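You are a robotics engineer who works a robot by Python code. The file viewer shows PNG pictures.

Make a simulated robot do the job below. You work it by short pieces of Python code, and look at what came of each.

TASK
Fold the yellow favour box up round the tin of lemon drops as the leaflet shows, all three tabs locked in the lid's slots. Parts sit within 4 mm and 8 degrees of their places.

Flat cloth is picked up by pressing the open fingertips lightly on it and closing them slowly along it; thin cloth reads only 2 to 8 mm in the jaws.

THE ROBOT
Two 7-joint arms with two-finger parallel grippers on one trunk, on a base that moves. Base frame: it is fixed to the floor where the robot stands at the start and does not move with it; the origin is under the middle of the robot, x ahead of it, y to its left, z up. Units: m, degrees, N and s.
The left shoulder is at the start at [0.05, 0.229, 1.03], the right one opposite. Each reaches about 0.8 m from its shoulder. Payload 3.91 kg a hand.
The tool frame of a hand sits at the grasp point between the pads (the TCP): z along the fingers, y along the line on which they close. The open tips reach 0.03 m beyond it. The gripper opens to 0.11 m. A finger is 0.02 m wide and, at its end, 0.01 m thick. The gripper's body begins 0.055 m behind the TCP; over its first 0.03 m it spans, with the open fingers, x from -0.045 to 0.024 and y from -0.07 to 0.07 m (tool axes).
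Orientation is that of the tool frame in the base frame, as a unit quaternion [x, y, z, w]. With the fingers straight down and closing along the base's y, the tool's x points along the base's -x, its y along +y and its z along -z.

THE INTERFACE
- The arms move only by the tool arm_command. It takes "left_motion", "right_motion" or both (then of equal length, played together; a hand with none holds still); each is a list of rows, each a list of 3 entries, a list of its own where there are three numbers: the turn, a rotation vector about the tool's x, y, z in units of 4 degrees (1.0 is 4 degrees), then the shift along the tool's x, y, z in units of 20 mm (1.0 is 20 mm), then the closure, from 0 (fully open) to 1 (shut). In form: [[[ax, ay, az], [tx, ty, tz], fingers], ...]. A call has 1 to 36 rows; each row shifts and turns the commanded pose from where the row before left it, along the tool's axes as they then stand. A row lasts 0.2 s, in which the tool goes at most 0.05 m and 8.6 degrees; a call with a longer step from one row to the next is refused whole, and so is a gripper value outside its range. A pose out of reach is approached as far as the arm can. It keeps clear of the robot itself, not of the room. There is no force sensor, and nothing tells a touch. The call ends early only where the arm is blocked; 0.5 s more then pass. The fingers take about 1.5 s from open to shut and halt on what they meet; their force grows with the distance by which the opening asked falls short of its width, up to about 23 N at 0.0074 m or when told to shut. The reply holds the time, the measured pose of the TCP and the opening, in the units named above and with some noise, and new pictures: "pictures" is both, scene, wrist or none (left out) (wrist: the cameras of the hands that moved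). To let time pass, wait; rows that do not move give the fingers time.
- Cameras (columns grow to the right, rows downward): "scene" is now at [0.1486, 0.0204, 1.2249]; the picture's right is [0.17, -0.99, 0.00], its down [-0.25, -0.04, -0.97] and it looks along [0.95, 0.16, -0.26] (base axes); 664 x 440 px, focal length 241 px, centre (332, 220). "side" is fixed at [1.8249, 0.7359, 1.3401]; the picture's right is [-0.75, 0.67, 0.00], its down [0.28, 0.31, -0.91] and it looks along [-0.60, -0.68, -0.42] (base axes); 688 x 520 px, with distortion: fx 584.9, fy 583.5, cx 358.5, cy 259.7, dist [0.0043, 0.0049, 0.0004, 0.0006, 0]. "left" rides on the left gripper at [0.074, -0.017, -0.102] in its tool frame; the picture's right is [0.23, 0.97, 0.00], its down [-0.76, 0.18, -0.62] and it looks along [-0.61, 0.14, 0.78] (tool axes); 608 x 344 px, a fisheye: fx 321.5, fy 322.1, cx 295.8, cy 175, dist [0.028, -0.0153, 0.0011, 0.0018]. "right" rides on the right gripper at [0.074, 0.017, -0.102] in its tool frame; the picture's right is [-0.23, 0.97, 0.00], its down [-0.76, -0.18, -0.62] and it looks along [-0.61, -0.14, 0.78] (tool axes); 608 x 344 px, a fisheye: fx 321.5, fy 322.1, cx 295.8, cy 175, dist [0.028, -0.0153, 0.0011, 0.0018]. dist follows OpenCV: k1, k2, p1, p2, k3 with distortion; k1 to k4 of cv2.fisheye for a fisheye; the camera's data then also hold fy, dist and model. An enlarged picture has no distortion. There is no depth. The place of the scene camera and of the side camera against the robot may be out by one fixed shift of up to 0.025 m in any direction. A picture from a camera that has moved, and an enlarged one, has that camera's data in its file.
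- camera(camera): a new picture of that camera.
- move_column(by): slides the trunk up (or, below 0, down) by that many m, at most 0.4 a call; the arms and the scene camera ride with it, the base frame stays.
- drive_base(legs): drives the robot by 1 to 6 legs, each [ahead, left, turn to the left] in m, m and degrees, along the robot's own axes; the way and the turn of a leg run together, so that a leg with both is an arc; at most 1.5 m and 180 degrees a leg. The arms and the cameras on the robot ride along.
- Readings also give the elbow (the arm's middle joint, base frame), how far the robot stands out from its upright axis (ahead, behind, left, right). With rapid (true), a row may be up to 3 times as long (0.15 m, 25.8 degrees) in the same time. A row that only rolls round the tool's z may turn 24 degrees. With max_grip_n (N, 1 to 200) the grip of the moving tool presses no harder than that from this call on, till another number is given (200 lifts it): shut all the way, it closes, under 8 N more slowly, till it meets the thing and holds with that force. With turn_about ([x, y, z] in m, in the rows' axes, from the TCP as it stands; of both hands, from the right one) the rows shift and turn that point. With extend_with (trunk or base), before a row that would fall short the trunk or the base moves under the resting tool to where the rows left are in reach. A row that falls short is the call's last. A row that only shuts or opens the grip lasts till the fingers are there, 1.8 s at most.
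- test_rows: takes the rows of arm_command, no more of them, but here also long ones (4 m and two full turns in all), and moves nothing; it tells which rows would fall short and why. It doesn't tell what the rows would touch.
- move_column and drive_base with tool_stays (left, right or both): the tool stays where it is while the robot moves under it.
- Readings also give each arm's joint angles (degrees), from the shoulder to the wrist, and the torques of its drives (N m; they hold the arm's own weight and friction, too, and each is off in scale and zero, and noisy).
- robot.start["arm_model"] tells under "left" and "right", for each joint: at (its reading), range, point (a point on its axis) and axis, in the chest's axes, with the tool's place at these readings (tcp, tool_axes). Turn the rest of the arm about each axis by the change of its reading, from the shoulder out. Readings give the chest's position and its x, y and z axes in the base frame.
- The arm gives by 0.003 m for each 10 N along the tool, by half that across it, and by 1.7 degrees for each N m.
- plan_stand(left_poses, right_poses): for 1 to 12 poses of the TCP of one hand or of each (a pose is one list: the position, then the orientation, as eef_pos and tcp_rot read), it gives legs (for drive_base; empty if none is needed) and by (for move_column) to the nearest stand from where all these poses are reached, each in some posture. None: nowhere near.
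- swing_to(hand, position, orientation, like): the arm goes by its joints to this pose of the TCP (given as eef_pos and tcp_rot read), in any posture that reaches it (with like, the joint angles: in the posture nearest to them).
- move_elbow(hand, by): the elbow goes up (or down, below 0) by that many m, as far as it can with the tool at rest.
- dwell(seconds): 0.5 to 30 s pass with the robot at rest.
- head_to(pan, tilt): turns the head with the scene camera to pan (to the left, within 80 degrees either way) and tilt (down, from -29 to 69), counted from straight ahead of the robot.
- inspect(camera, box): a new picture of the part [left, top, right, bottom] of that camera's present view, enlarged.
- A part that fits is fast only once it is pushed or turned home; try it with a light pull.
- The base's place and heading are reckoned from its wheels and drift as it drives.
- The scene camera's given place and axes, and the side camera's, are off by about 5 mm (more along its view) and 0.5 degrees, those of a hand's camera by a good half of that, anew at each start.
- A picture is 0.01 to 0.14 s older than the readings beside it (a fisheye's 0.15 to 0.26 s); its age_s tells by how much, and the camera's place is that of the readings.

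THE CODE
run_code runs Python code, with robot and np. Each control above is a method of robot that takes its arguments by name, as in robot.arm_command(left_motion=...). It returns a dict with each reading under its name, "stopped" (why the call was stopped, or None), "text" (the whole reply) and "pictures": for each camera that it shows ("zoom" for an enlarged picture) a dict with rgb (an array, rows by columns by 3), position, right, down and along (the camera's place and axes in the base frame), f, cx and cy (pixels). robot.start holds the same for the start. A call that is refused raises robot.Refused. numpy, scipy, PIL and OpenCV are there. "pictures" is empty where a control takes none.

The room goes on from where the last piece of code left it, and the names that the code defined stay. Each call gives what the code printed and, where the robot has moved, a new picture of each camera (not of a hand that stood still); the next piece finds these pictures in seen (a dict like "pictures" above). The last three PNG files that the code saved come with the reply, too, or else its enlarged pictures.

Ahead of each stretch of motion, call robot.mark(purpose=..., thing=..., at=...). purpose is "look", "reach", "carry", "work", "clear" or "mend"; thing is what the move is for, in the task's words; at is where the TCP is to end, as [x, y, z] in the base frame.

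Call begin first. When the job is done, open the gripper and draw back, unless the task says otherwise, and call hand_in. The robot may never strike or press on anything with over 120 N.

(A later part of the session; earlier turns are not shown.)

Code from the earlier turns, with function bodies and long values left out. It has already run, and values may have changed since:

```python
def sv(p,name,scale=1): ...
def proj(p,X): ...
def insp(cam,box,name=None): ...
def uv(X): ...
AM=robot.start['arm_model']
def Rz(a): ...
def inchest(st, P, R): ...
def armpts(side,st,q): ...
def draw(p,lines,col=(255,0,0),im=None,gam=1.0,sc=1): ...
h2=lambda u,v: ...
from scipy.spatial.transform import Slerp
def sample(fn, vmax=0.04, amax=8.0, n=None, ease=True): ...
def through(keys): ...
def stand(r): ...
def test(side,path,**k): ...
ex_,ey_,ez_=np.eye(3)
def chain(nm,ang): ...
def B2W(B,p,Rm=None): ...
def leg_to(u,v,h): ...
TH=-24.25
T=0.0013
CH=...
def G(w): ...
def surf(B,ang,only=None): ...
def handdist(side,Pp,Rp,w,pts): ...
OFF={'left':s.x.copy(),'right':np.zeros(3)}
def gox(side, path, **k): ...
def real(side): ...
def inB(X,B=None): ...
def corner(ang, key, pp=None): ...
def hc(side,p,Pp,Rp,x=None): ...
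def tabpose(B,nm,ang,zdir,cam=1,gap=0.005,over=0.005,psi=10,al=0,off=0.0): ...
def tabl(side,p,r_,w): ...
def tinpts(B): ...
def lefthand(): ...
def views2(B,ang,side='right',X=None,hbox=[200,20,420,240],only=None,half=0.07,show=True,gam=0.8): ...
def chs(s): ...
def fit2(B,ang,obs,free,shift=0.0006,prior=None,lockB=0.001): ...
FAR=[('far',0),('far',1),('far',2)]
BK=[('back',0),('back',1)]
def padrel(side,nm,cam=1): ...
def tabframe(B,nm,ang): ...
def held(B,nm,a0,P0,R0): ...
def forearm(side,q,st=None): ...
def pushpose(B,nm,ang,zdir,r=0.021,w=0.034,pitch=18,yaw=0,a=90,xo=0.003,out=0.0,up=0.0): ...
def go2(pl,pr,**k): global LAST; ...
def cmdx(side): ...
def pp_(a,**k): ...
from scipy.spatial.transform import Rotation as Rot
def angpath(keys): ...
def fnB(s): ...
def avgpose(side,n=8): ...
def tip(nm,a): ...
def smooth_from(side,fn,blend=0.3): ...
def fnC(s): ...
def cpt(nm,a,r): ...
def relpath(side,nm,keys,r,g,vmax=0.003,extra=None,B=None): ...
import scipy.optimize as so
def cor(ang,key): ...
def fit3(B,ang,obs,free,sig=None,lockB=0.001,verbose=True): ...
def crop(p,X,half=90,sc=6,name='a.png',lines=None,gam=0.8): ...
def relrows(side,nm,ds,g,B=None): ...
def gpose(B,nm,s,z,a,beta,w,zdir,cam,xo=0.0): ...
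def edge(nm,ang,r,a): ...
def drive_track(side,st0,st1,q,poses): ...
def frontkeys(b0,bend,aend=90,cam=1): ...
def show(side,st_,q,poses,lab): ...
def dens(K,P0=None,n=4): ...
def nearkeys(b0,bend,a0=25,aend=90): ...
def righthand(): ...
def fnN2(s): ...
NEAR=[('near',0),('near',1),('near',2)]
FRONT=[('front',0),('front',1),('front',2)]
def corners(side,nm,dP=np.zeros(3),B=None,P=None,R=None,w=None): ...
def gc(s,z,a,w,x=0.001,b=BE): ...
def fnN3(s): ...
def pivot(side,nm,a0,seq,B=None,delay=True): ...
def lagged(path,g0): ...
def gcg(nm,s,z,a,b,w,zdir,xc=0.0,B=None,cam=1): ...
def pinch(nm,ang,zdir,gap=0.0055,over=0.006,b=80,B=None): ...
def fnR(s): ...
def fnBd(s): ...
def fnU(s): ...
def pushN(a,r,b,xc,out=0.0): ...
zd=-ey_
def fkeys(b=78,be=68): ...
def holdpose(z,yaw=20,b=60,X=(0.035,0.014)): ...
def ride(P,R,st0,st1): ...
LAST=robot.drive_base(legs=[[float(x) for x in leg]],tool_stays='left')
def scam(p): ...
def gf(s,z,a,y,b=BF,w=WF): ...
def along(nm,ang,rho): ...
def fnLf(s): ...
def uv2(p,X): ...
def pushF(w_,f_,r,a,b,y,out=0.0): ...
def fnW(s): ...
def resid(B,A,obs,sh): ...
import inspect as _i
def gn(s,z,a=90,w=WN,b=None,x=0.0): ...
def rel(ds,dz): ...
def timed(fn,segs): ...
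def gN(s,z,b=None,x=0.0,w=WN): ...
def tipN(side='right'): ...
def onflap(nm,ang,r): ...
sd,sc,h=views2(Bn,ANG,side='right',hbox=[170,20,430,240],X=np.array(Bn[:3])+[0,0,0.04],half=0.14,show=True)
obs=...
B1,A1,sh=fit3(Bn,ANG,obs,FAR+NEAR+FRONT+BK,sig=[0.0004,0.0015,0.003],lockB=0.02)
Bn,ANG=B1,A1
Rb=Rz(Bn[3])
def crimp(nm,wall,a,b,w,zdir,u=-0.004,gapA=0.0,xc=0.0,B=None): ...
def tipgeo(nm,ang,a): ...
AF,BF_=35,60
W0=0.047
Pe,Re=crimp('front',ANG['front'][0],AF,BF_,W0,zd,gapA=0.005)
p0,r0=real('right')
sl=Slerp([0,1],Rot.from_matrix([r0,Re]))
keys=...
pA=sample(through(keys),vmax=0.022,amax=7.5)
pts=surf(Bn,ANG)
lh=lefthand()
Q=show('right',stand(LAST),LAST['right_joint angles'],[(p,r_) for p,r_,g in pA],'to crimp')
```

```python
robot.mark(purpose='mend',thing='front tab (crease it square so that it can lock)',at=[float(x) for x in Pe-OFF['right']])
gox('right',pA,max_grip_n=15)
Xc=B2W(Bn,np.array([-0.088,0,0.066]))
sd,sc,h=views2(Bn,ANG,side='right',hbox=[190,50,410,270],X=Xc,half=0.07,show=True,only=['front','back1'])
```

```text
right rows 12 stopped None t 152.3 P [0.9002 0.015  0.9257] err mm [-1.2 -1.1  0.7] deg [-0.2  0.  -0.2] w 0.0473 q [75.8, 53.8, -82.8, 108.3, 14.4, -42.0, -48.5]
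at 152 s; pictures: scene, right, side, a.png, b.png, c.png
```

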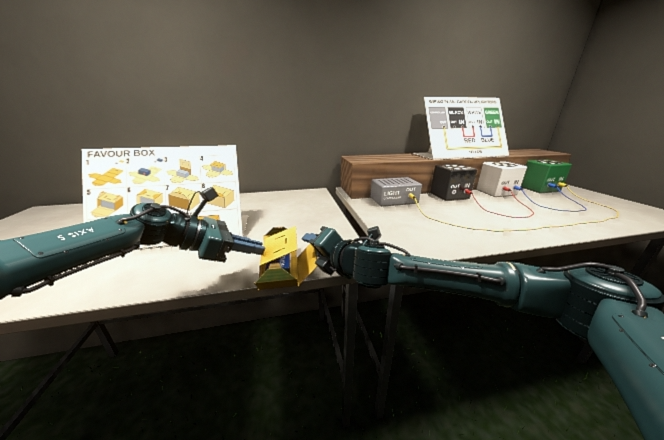

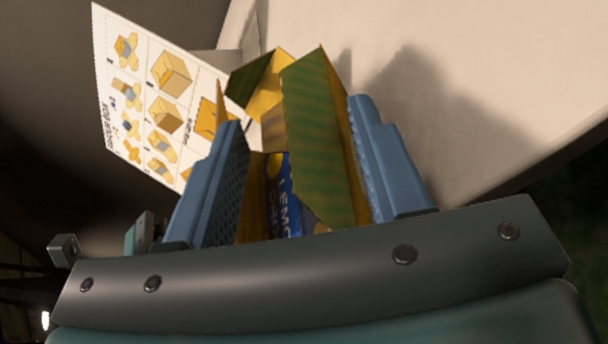

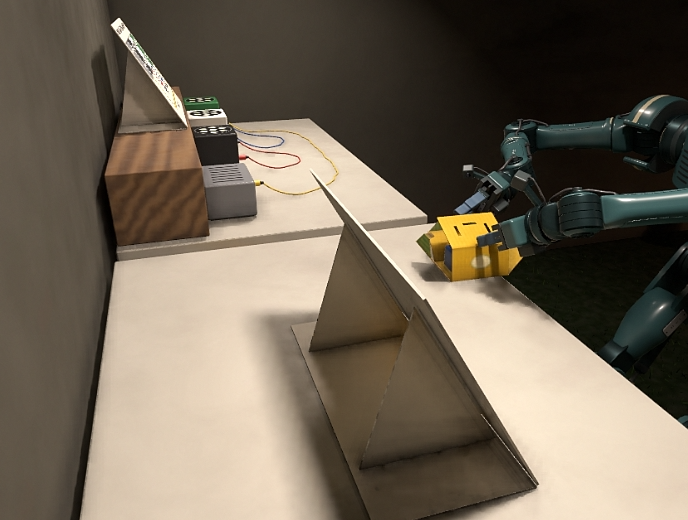

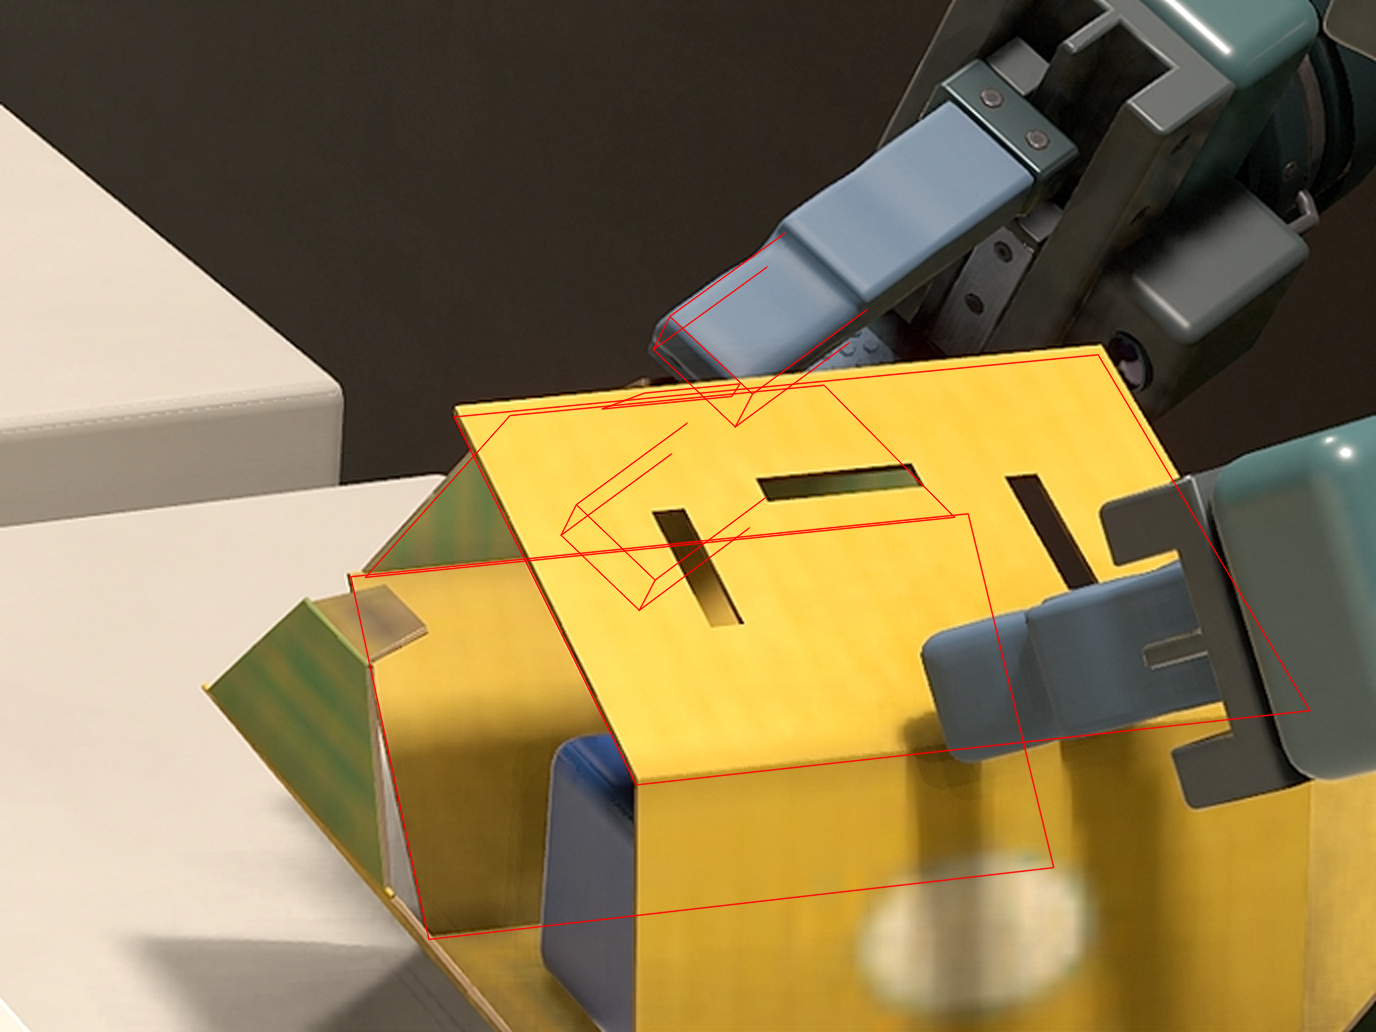

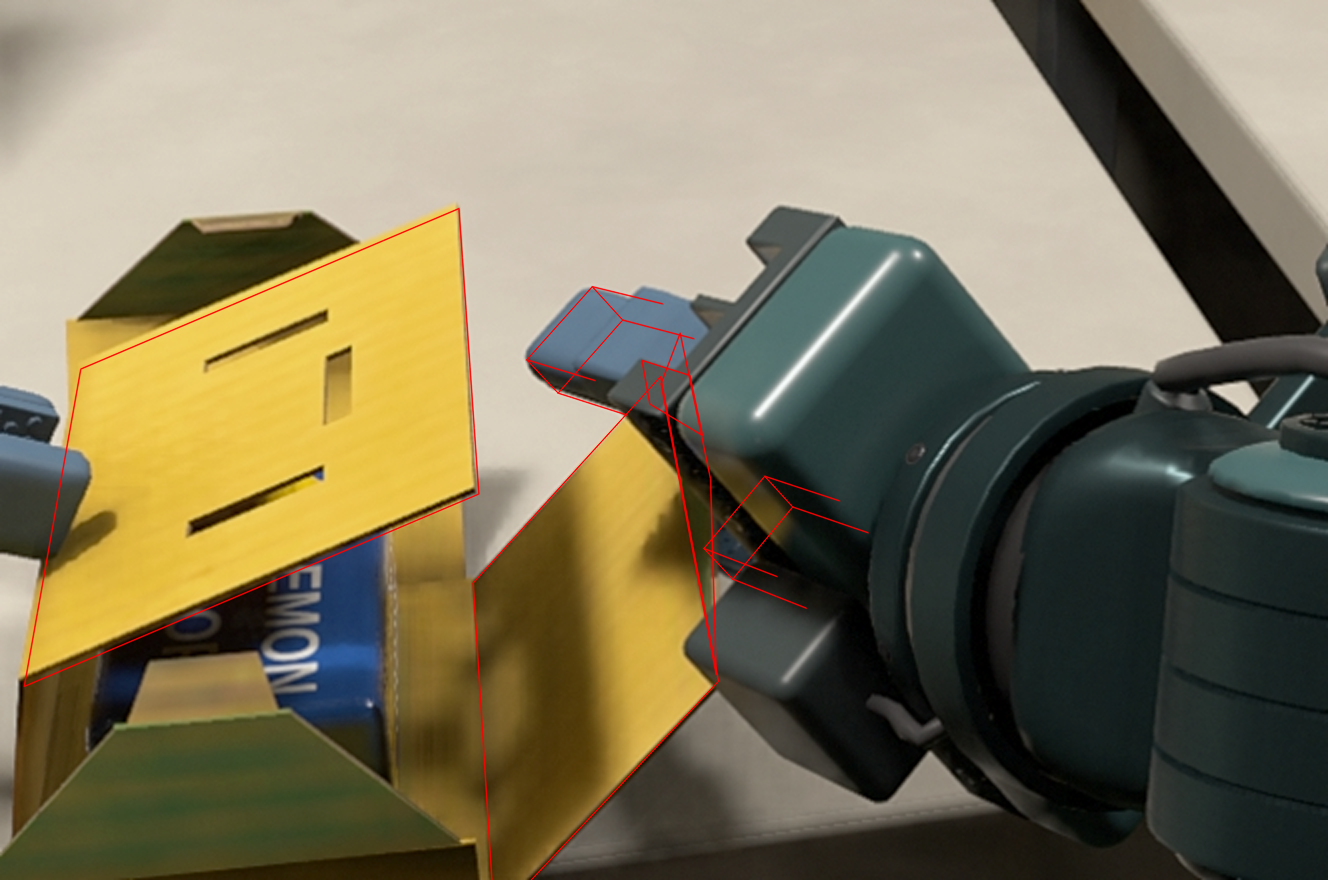

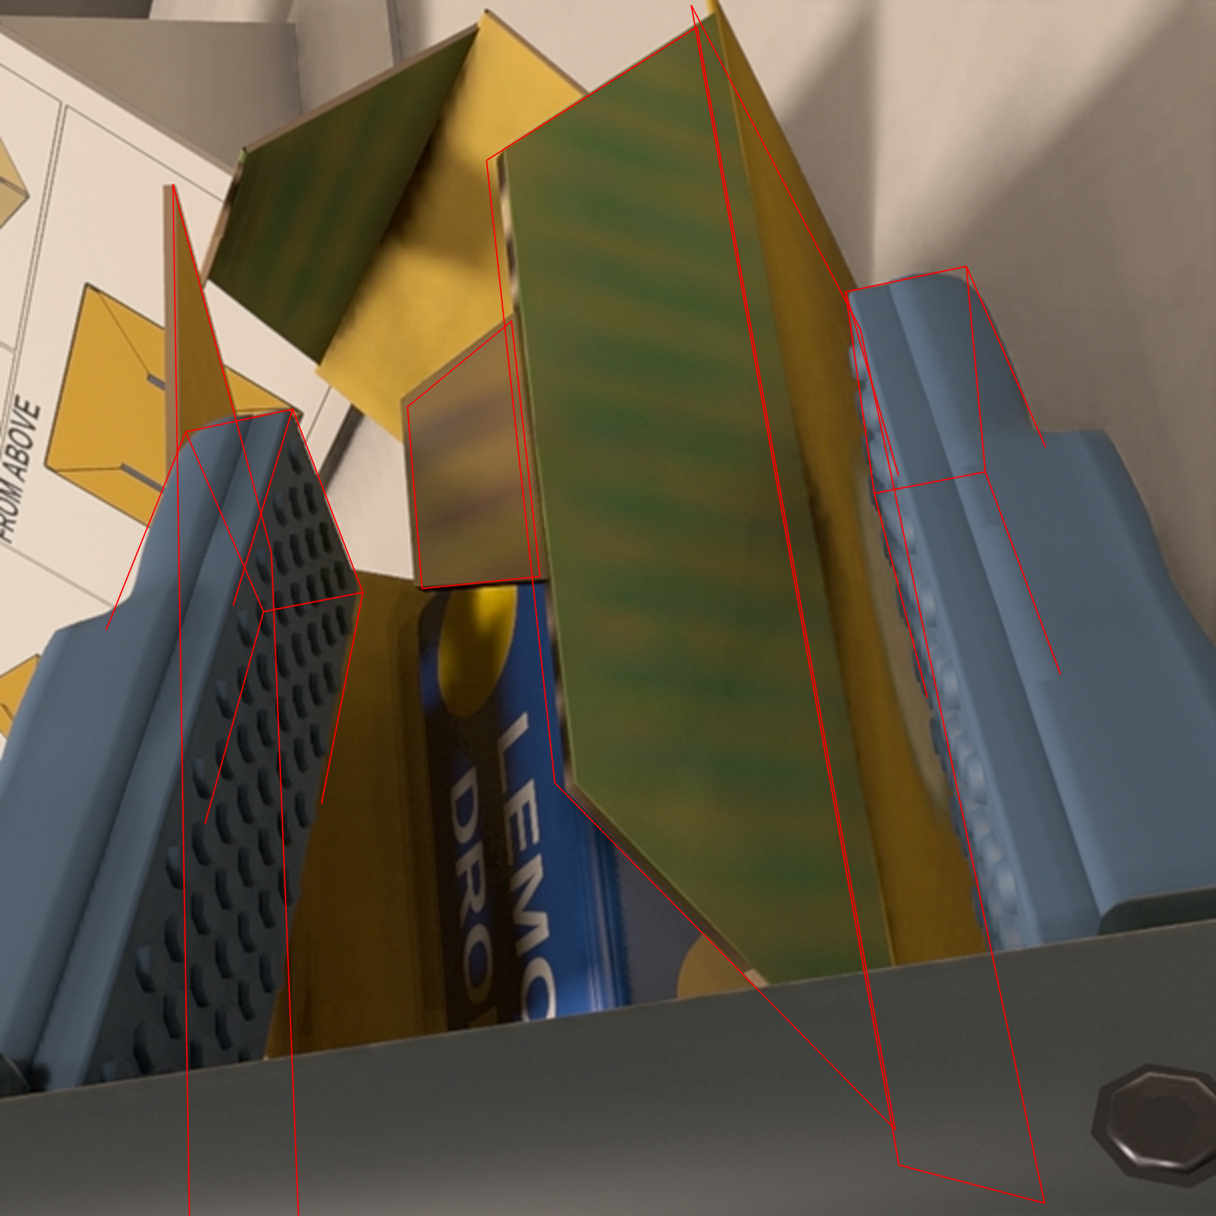

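```python
seq=[(0.003,0.042),(0.0008,0.036),(0,0.031),(0,0.0265),(0,0.022),(0,0.0185)]
pC=lagged([(*crimp('front',ANG['front'][0],AF,BF_,w_,zd,gapA=g_),G(w_)) for g_,w_ in seq],G(W0))
robot.mark(purpose='work',thing='front tab of the favour box (crease it square)',at=[float(x) for x in pC[-1][0]-OFF['right']])
gox('right',pC)
A_=dict(ANG); A_['front']=[47.9,15,138]
sd,sc,h=views2(Bn,A_,side='right',hbox=[220,70,390,240],X=Xc,half=0.07,show=True,only=['front'])
sv(draw(h,[],sc=2,gam=0.6),'b.png')
```

```text
right rows 7 stopped None t 154.8 P [0.8999 0.0113 0.9187] err mm [ 0.9 -0.1  1.3] deg [0.2 0.2 0.5] w 0.0185 q [74.7, 54.5, -82.8, 107.9, 13.8, -40.0, -48.2]
at 155 s; pictures: scene, right, side, a.png, c.png, b.png
```

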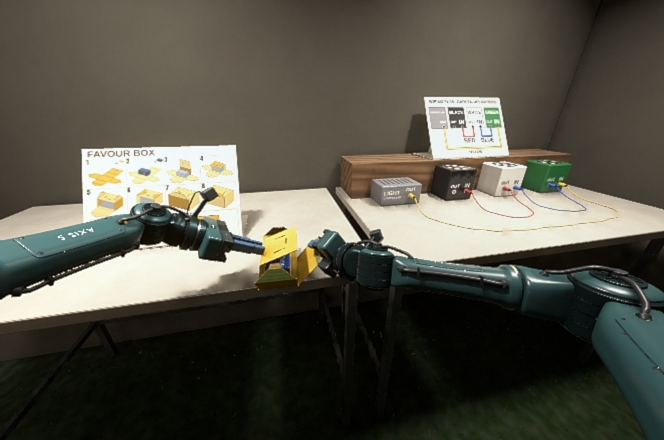

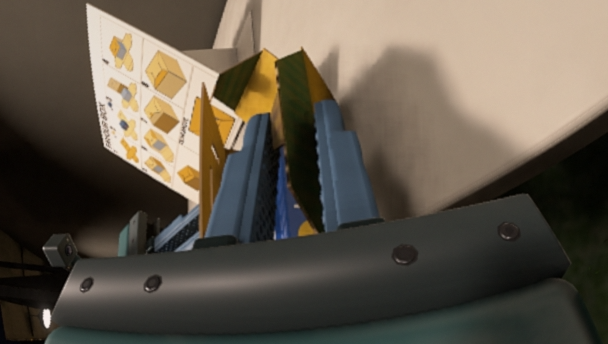

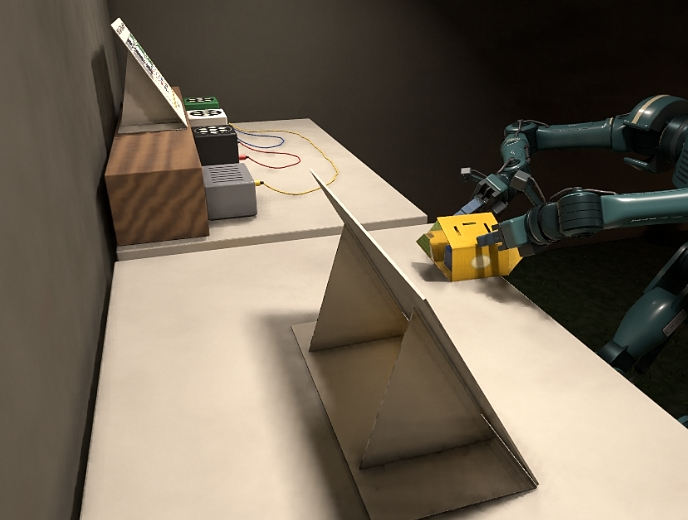

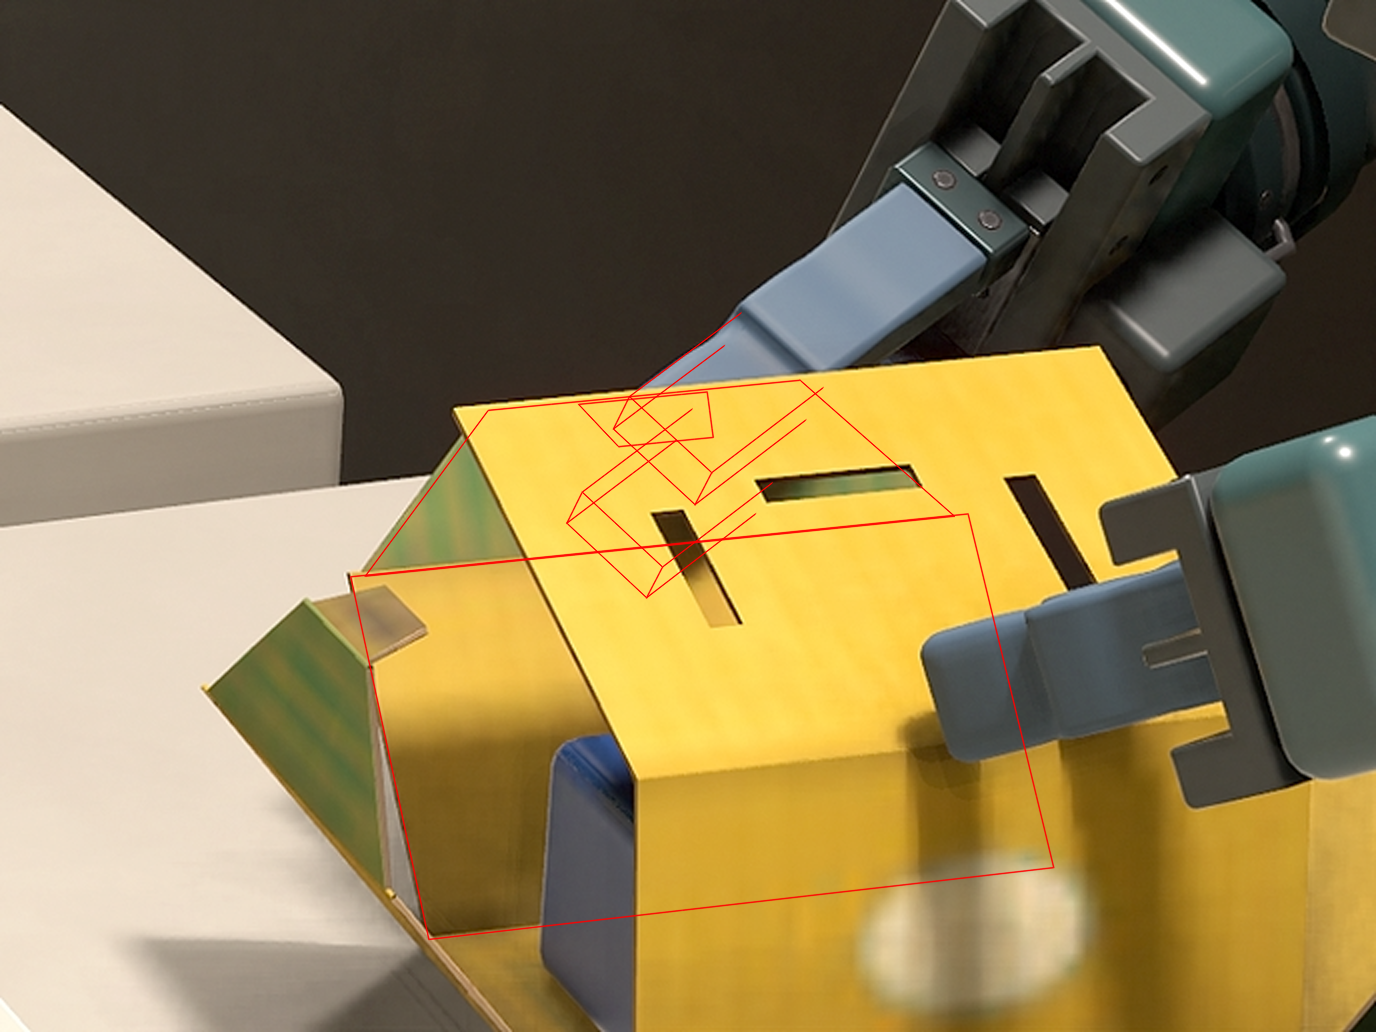

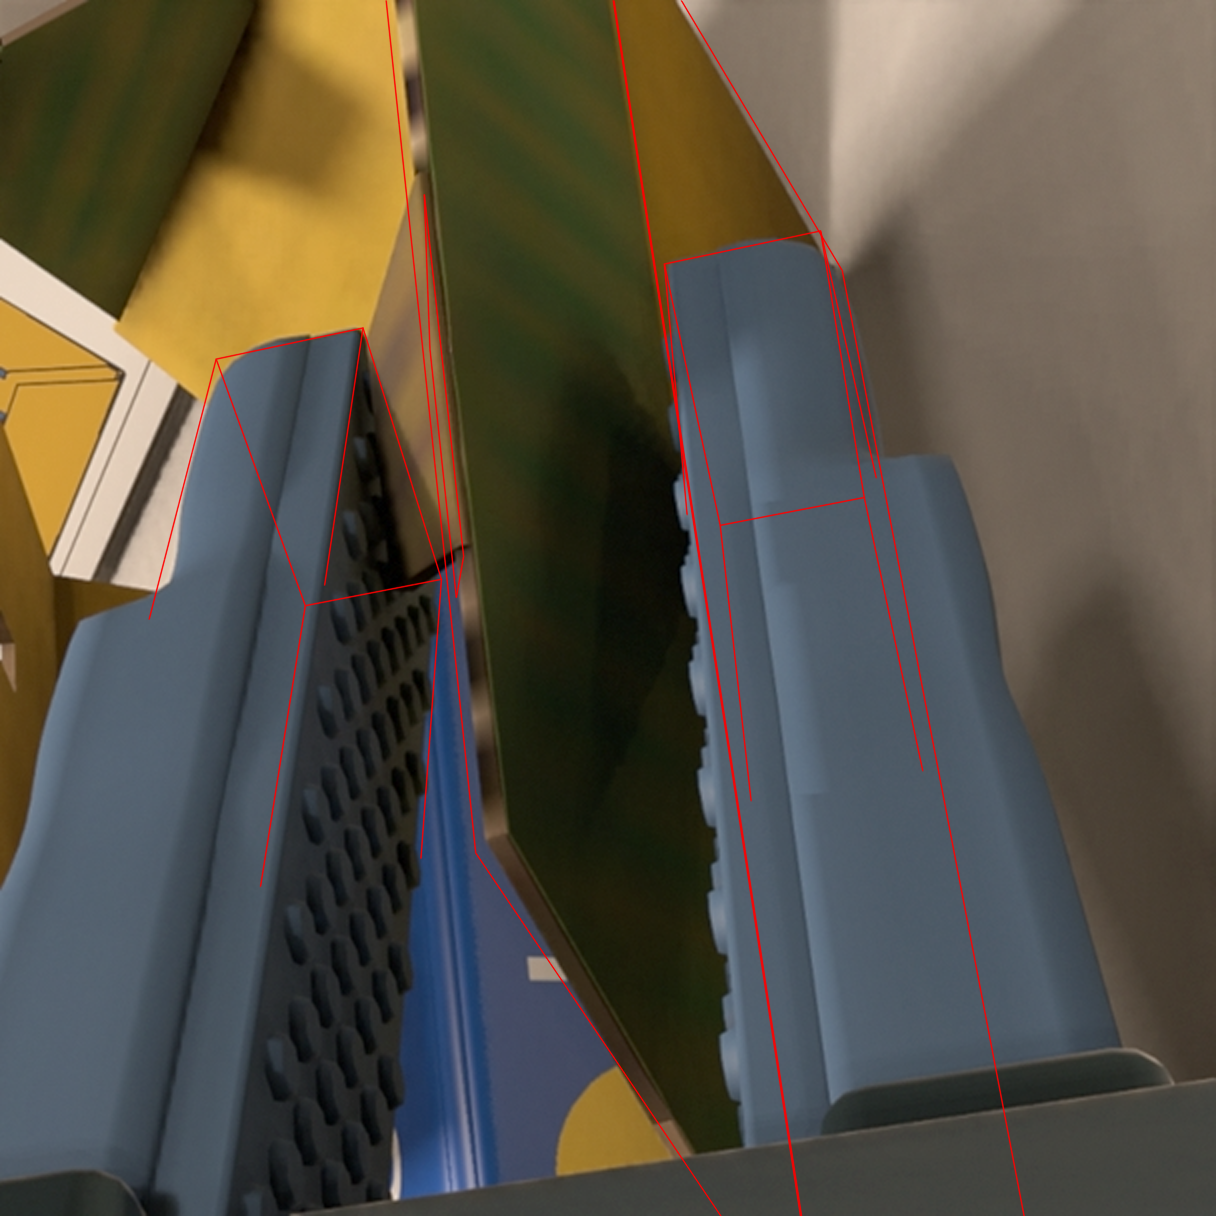

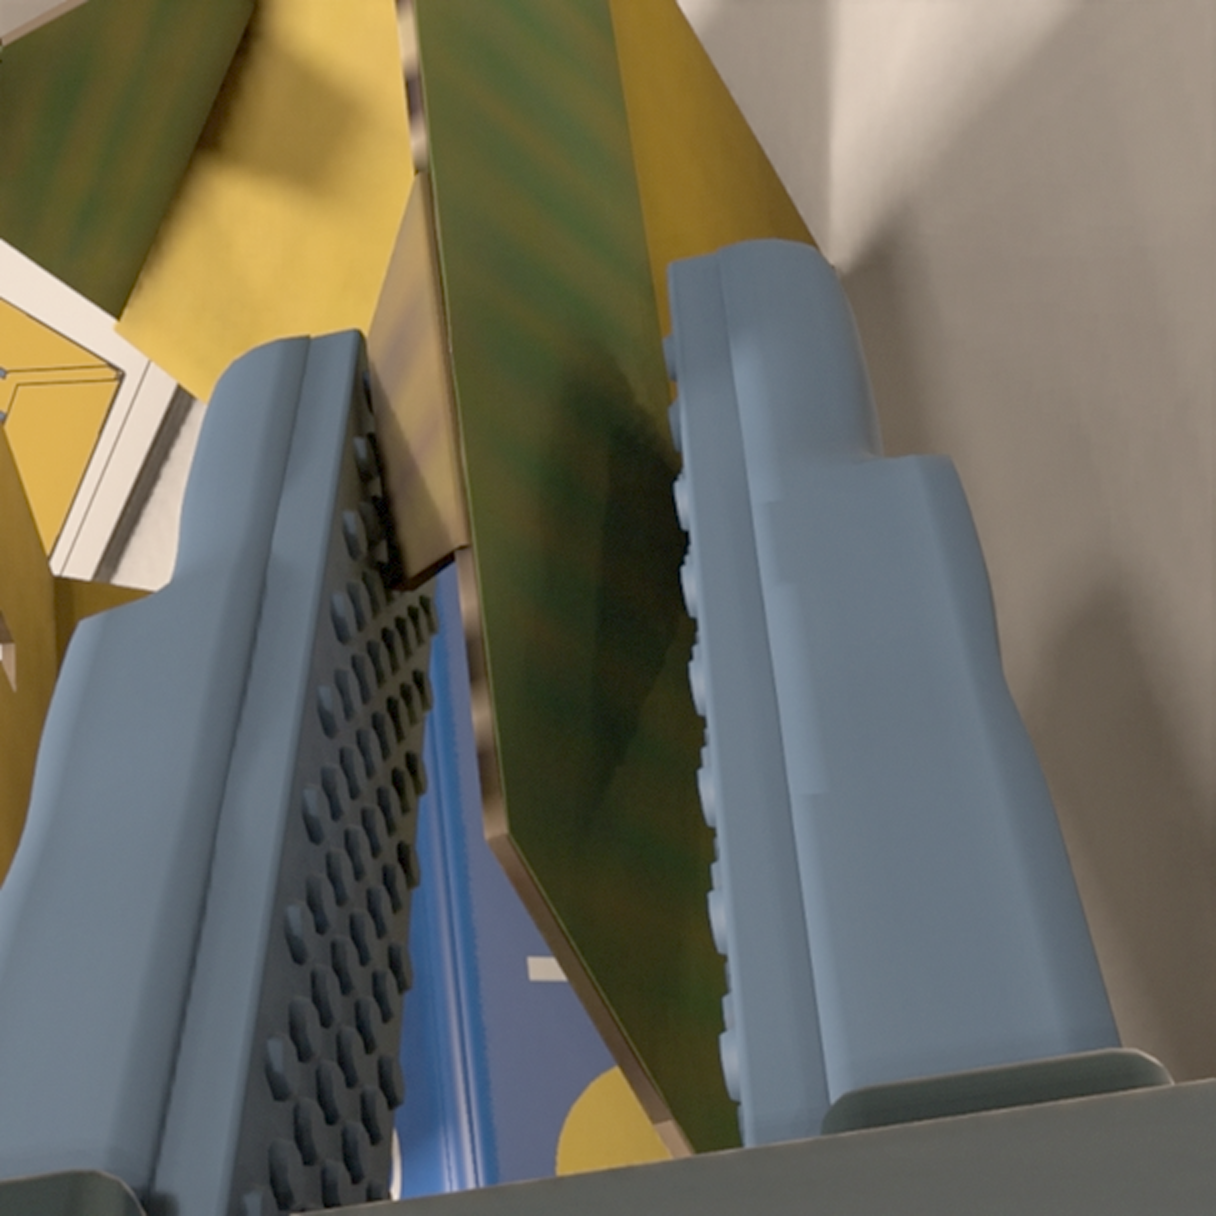

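```python
def fitl(B,ang,pic,pts,lines,free,sig=0.001,verbose=True):
    """corners and points lying on edges, one picture, free camera shift"""
    def un(x):
        a={k:list(map(float,v)) for k,v in ang.items()}
        for i,(nm,j) in enumerate(free): a[nm][j]+=x[i]
        return a,x[len(free):]
    def res(x,only=False):
        a,s_=un(x); o=[]
        for k,(u,v) in pts.items(): o+=list(np.ravel(proj(pic,B2W(B,cor(a,k))-s_))-np.array(h2(u,v)))
        for k1,k2,uvs in lines:
            p1,p2=[np.ravel(proj(pic,B2W(B,cor(a,k))-s_)) for k in (k1,k2)]; d=(p2-p1)/np.linalg.norm(p2-p1)
            for u,v in uvs: e=np.array(h2(u,v))-p1; o.append(d[0]*e[1]-d[1]*e[0])
        return np.array(o) if only else np.r_[o,s_/sig,x[:len(free)]*0.005]
    r=so.least_squares(res,np.zeros(len(free)+3),x_scale=[1]*len(free)+[1e-3]*3); a,s_=un(r.x)
    if verbose: print({k:np.round(a[k],1).tolist() for k in set(f[0] for f in free)},'res',res(r.x,True).round(1),'shift(box)',(s_@Rz(B[3])*1000).round(1))
    return a,s_
a_,s_=fitl(Bn,A_,h,{('front1',2,'o'):(508,834),('front2',2,'o'):(400,580)},[(('front0',1,'o'),('front0',2,'o'),[(612,5),(665,320)]),(('front1',1,'o'),('front1',2,'o'),[(417,5),(470,540)]),(('front1',2,'o'),('front1',3,'o'),[(692,1152)]),(('front2',0,'o'),('front2',1,'o'),[(372,325)]),(('front0',0,'o'),('front0',1,'o'),[(680,3),(815,240)])],FRONT[1:])
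print(tipgeo('front',a_['front'],AF))
```

```text
{'front': [47.9, 9.4, 129.2]} res [-0.7 -1.1 -1.5  2.3 -0.7 -3.  -1.1  2.1  0.7  1.5 -0.9 -3.5] shift(box) [-0.8  0.2 -1.2]
[[10.2, 25.0], [15.9, 14.6]]
at 155 s; pictures: none, as the robot has not moved
```

```python
p0,r0=real('right'); upF=Rb@(np.cos(np.radians(AF))*CH['front'][0]+np.sin(np.radians(AF))*ez_); yAF=Rb@(np.sin(np.radians(AF))*CH['front'][0]-np.cos(np.radians(AF))*ez_)
pC=lagged([(p0+yAF*(0.0185-w_)/2-upF*d_,r0,G(w_)) for w_,d_ in ((0.0135,0.0008),)],G(0.0185))
pC=[(p0+yAF*0.0025-upF*0.0008,r0,G(0.0135))]
gox('right',pC)
A_['front']=[47.9,3,148]
h=hc('right',insp('right',[220,70,390,240]),*real('right'))
sv(draw(h,[],sc=2,gam=0.6),'b.png')
```

```text
right rows 1 stopped None t 156.0 P [0.8987 0.0122 0.9148] err mm [-0.8  1.6 -1.4] deg [-0.   0.1  0. ] w 0.0233 q [74.2, 54.5, -82.7, 108.0, 13.1, -40.1, -48.0]
at 156 s; pictures: scene, right, side, b.png
```

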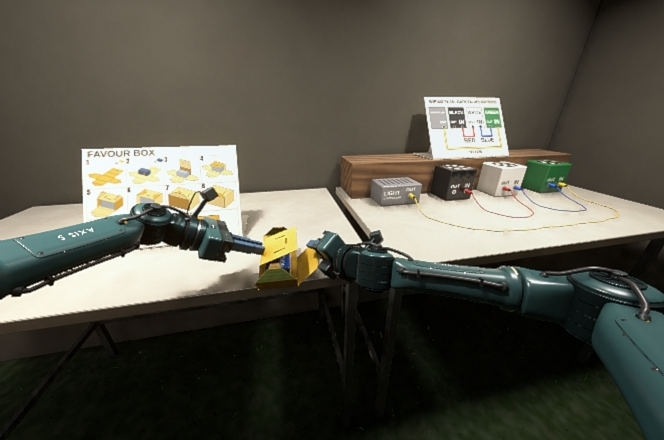

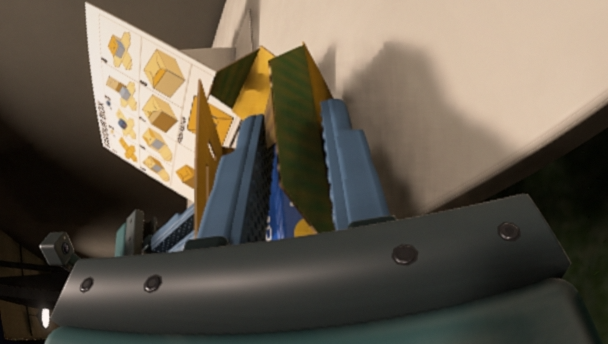

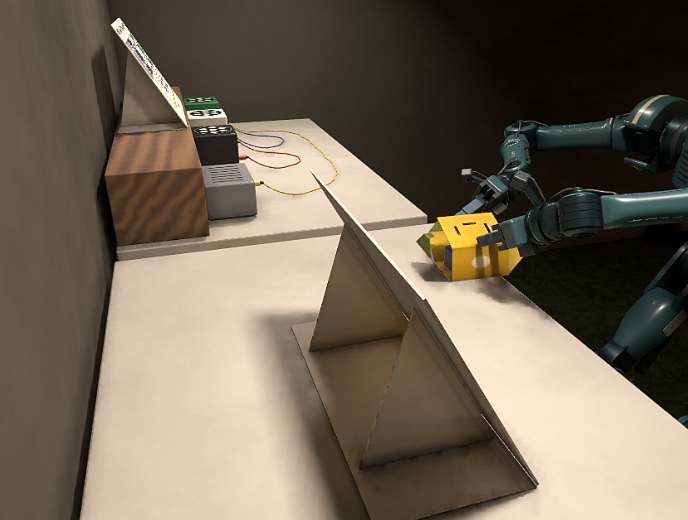

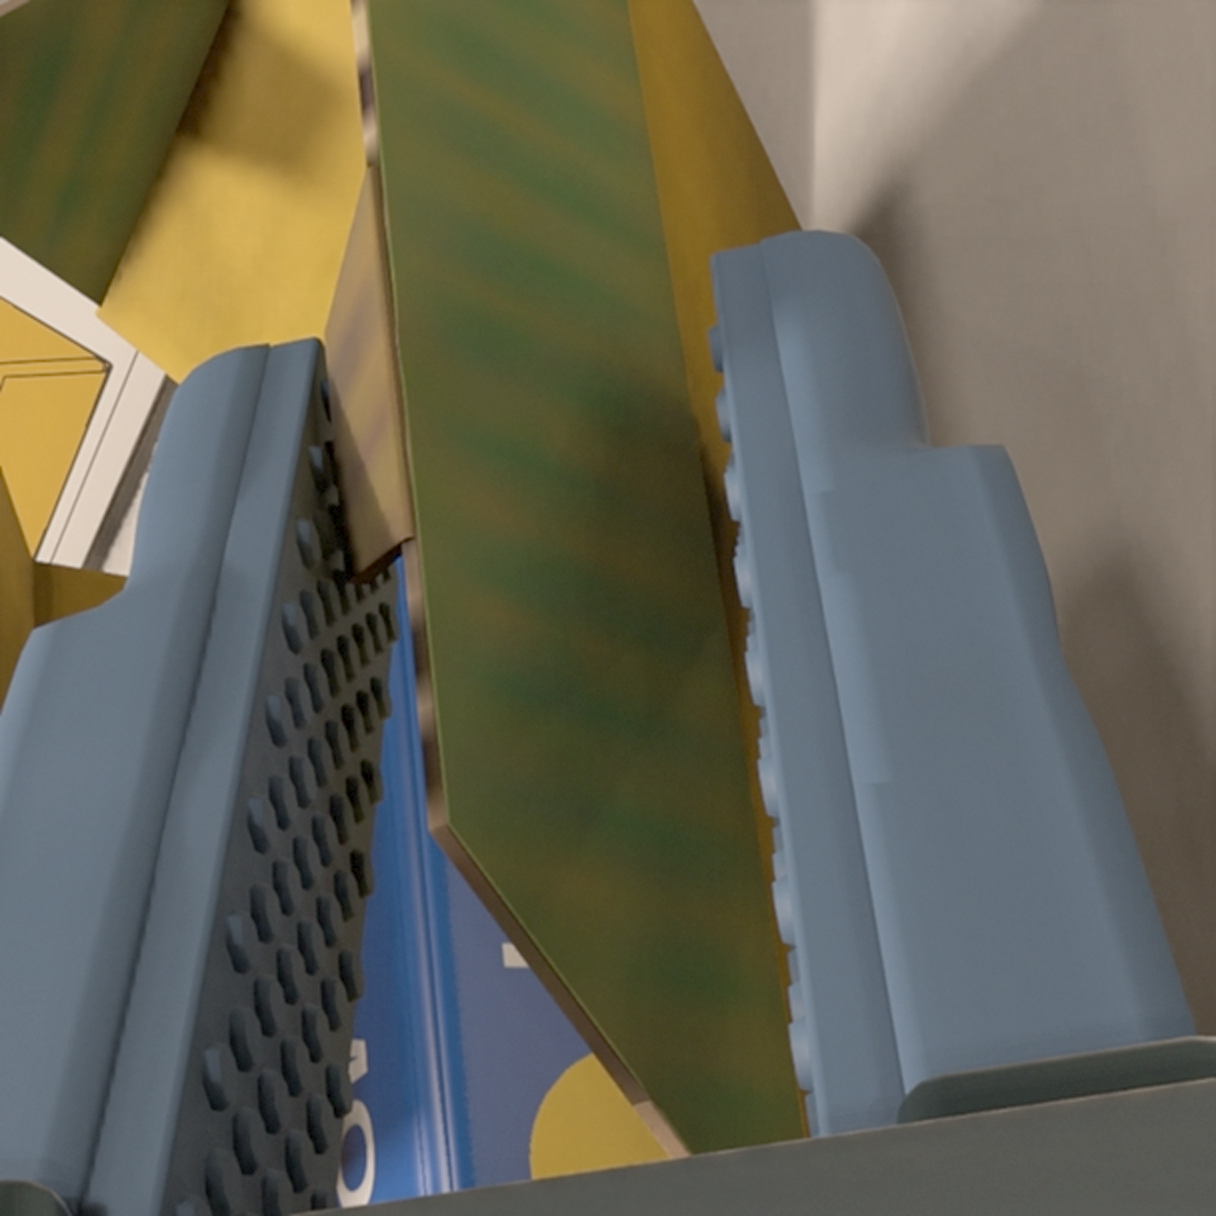

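```python
import time; time.sleep(1.0)
r=robot.inspect(camera='right',box=[220,70,390,240]); print(r['text'][:600]); print(r.keys())
h=hc('right',r['pictures']['zoom'],*real('right'))
sv(draw(h,[],sc=2,gam=0.6),'b.png')
```

```text
3.38 times; it has an f, cx and cy of its own
dict_keys(['stopped', 'text', '3.38 times; it has an f, cx and cy of its own', 'pictures'])
at 157 s; pictures: b.png
```

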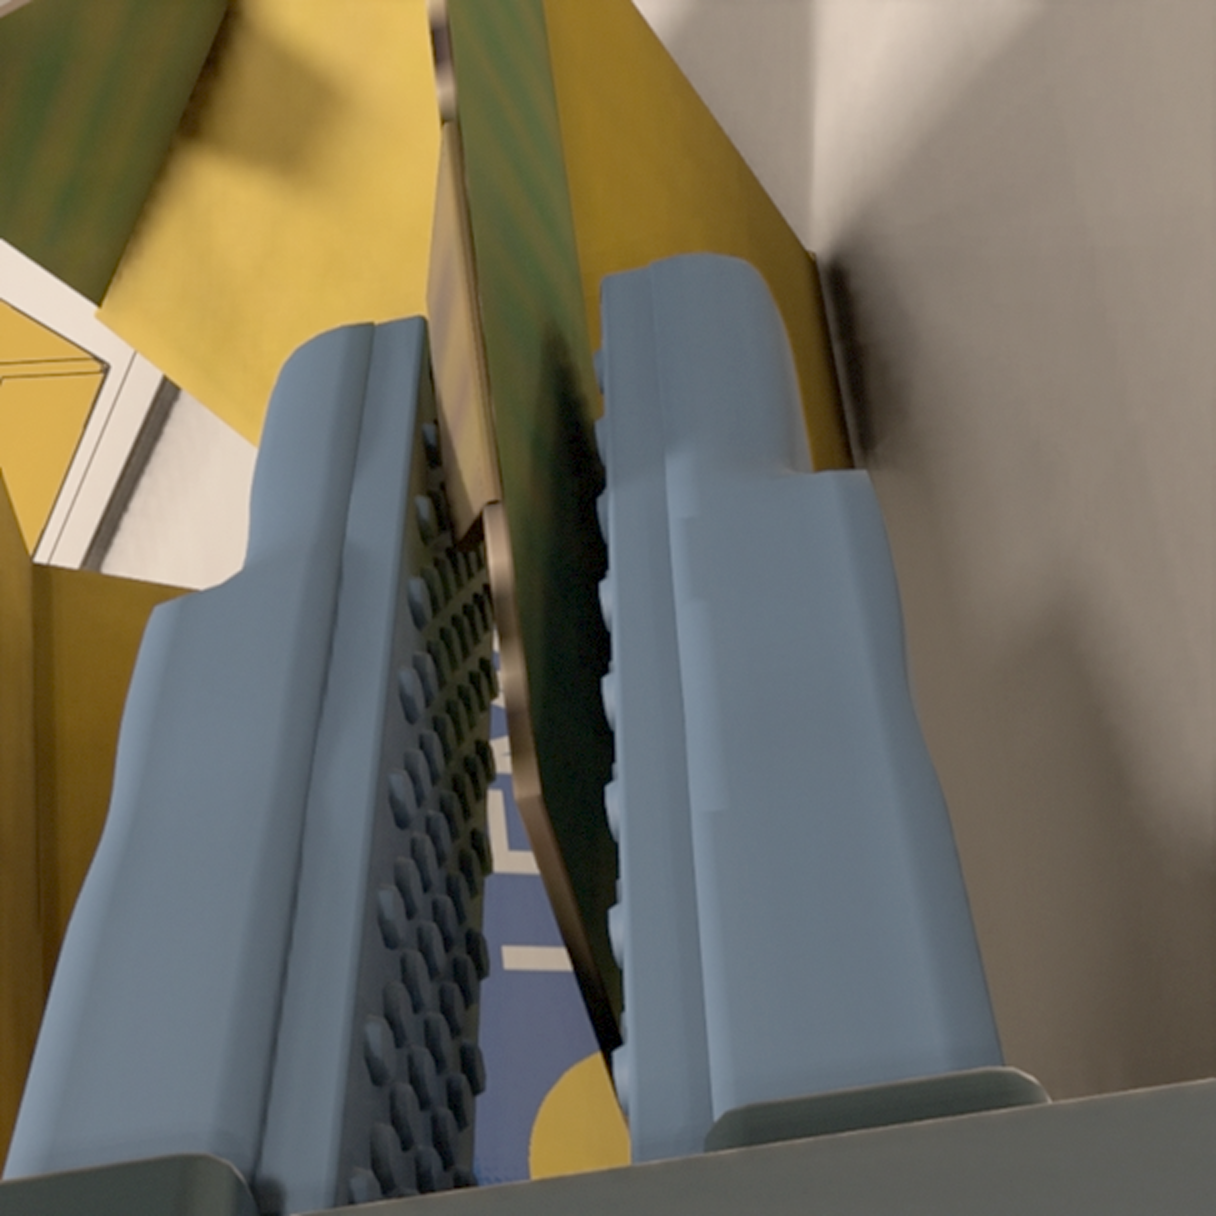

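```python
a_,s_=fitl(Bn,A_,h,{('front1',2,'o'):(541,794),('front2',2,'o'):(456,543)},[(('front0',1,'o'),('front0',2,'o'),[(544,5),(590,340)]),(('front1',1,'o'),('front1',2,'o'),[(446,5),(500,500)]),(('front1',2,'o'),('front1',3,'o'),[(617,1045)]),(('front2',0,'o'),('front2',1,'o'),[(428,295)]),(('front0',0,'o'),('front0',1,'o'),[(635,3),(805,248)])],FRONT,sig=0.0015)
print(tipgeo('front',a_['front'],AF))
time.sleep(0.5)
h=hc('right',insp('right',[220,70,390,240]),*real('right'))
sv(draw(h,[],sc=2,gam=0.6),'b.png')
```

```text
{'front': [49.6, -8.3, 156.3]} res [-1.8  0.3 -0.   0.5 -1.  -0.7 -0.8  1.3  2.4  0.  -0.7  0.2] shift(box) [-0.2 -1.1 -1.3]
[[3.0, 26.8], [6.5, 15.6]]
at 157 s; pictures: b.png
```

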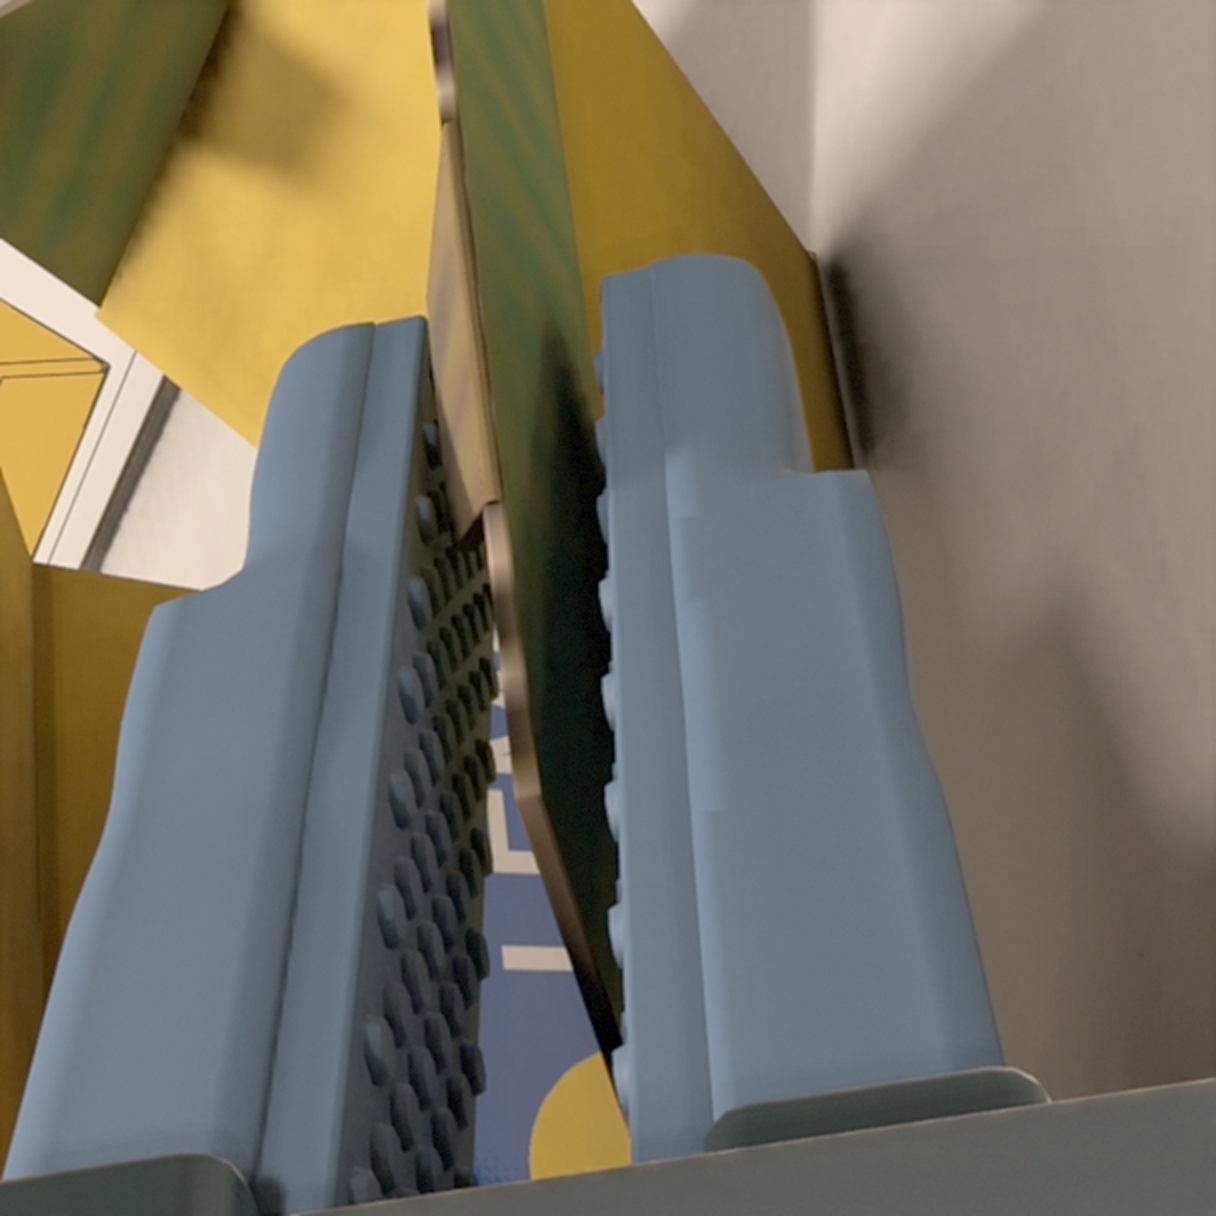

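```python
p0,r0=real('right')
pC=[(p0-yAF*0.003,r0,G(0.024)),(p0-yAF*0.007,r0,G(0.036)),(p0-yAF*0.009+upF*0.002,r0,G(0.044))]
robot.mark(purpose='clear',thing='front tab of the favour box',at=[float(x) for x in pC[-1][0]-OFF['right']])
gox('right',pC)
A_['front']=[47.9,25,92]
sd,sc,h=views2(Bn,A_,side='right',hbox=[200,40,410,250],X=Xc,half=0.07,show=False,only=['front'])
sv(draw(h,[],sc=2,gam=0.6),'c.png')
```

```text
right rows 3 stopped None t 157.9 P [0.8999 0.0151 0.9241] err mm [-0.4 -0.2  0.8] deg [-0.1 -0.2 -0.2] w 0.0438 q [75.3, 54.2, -82.6, 108.3, 14.5, -40.9, -48.7]
at 158 s; pictures: scene, right, side, a.png, b.png, c.png
```

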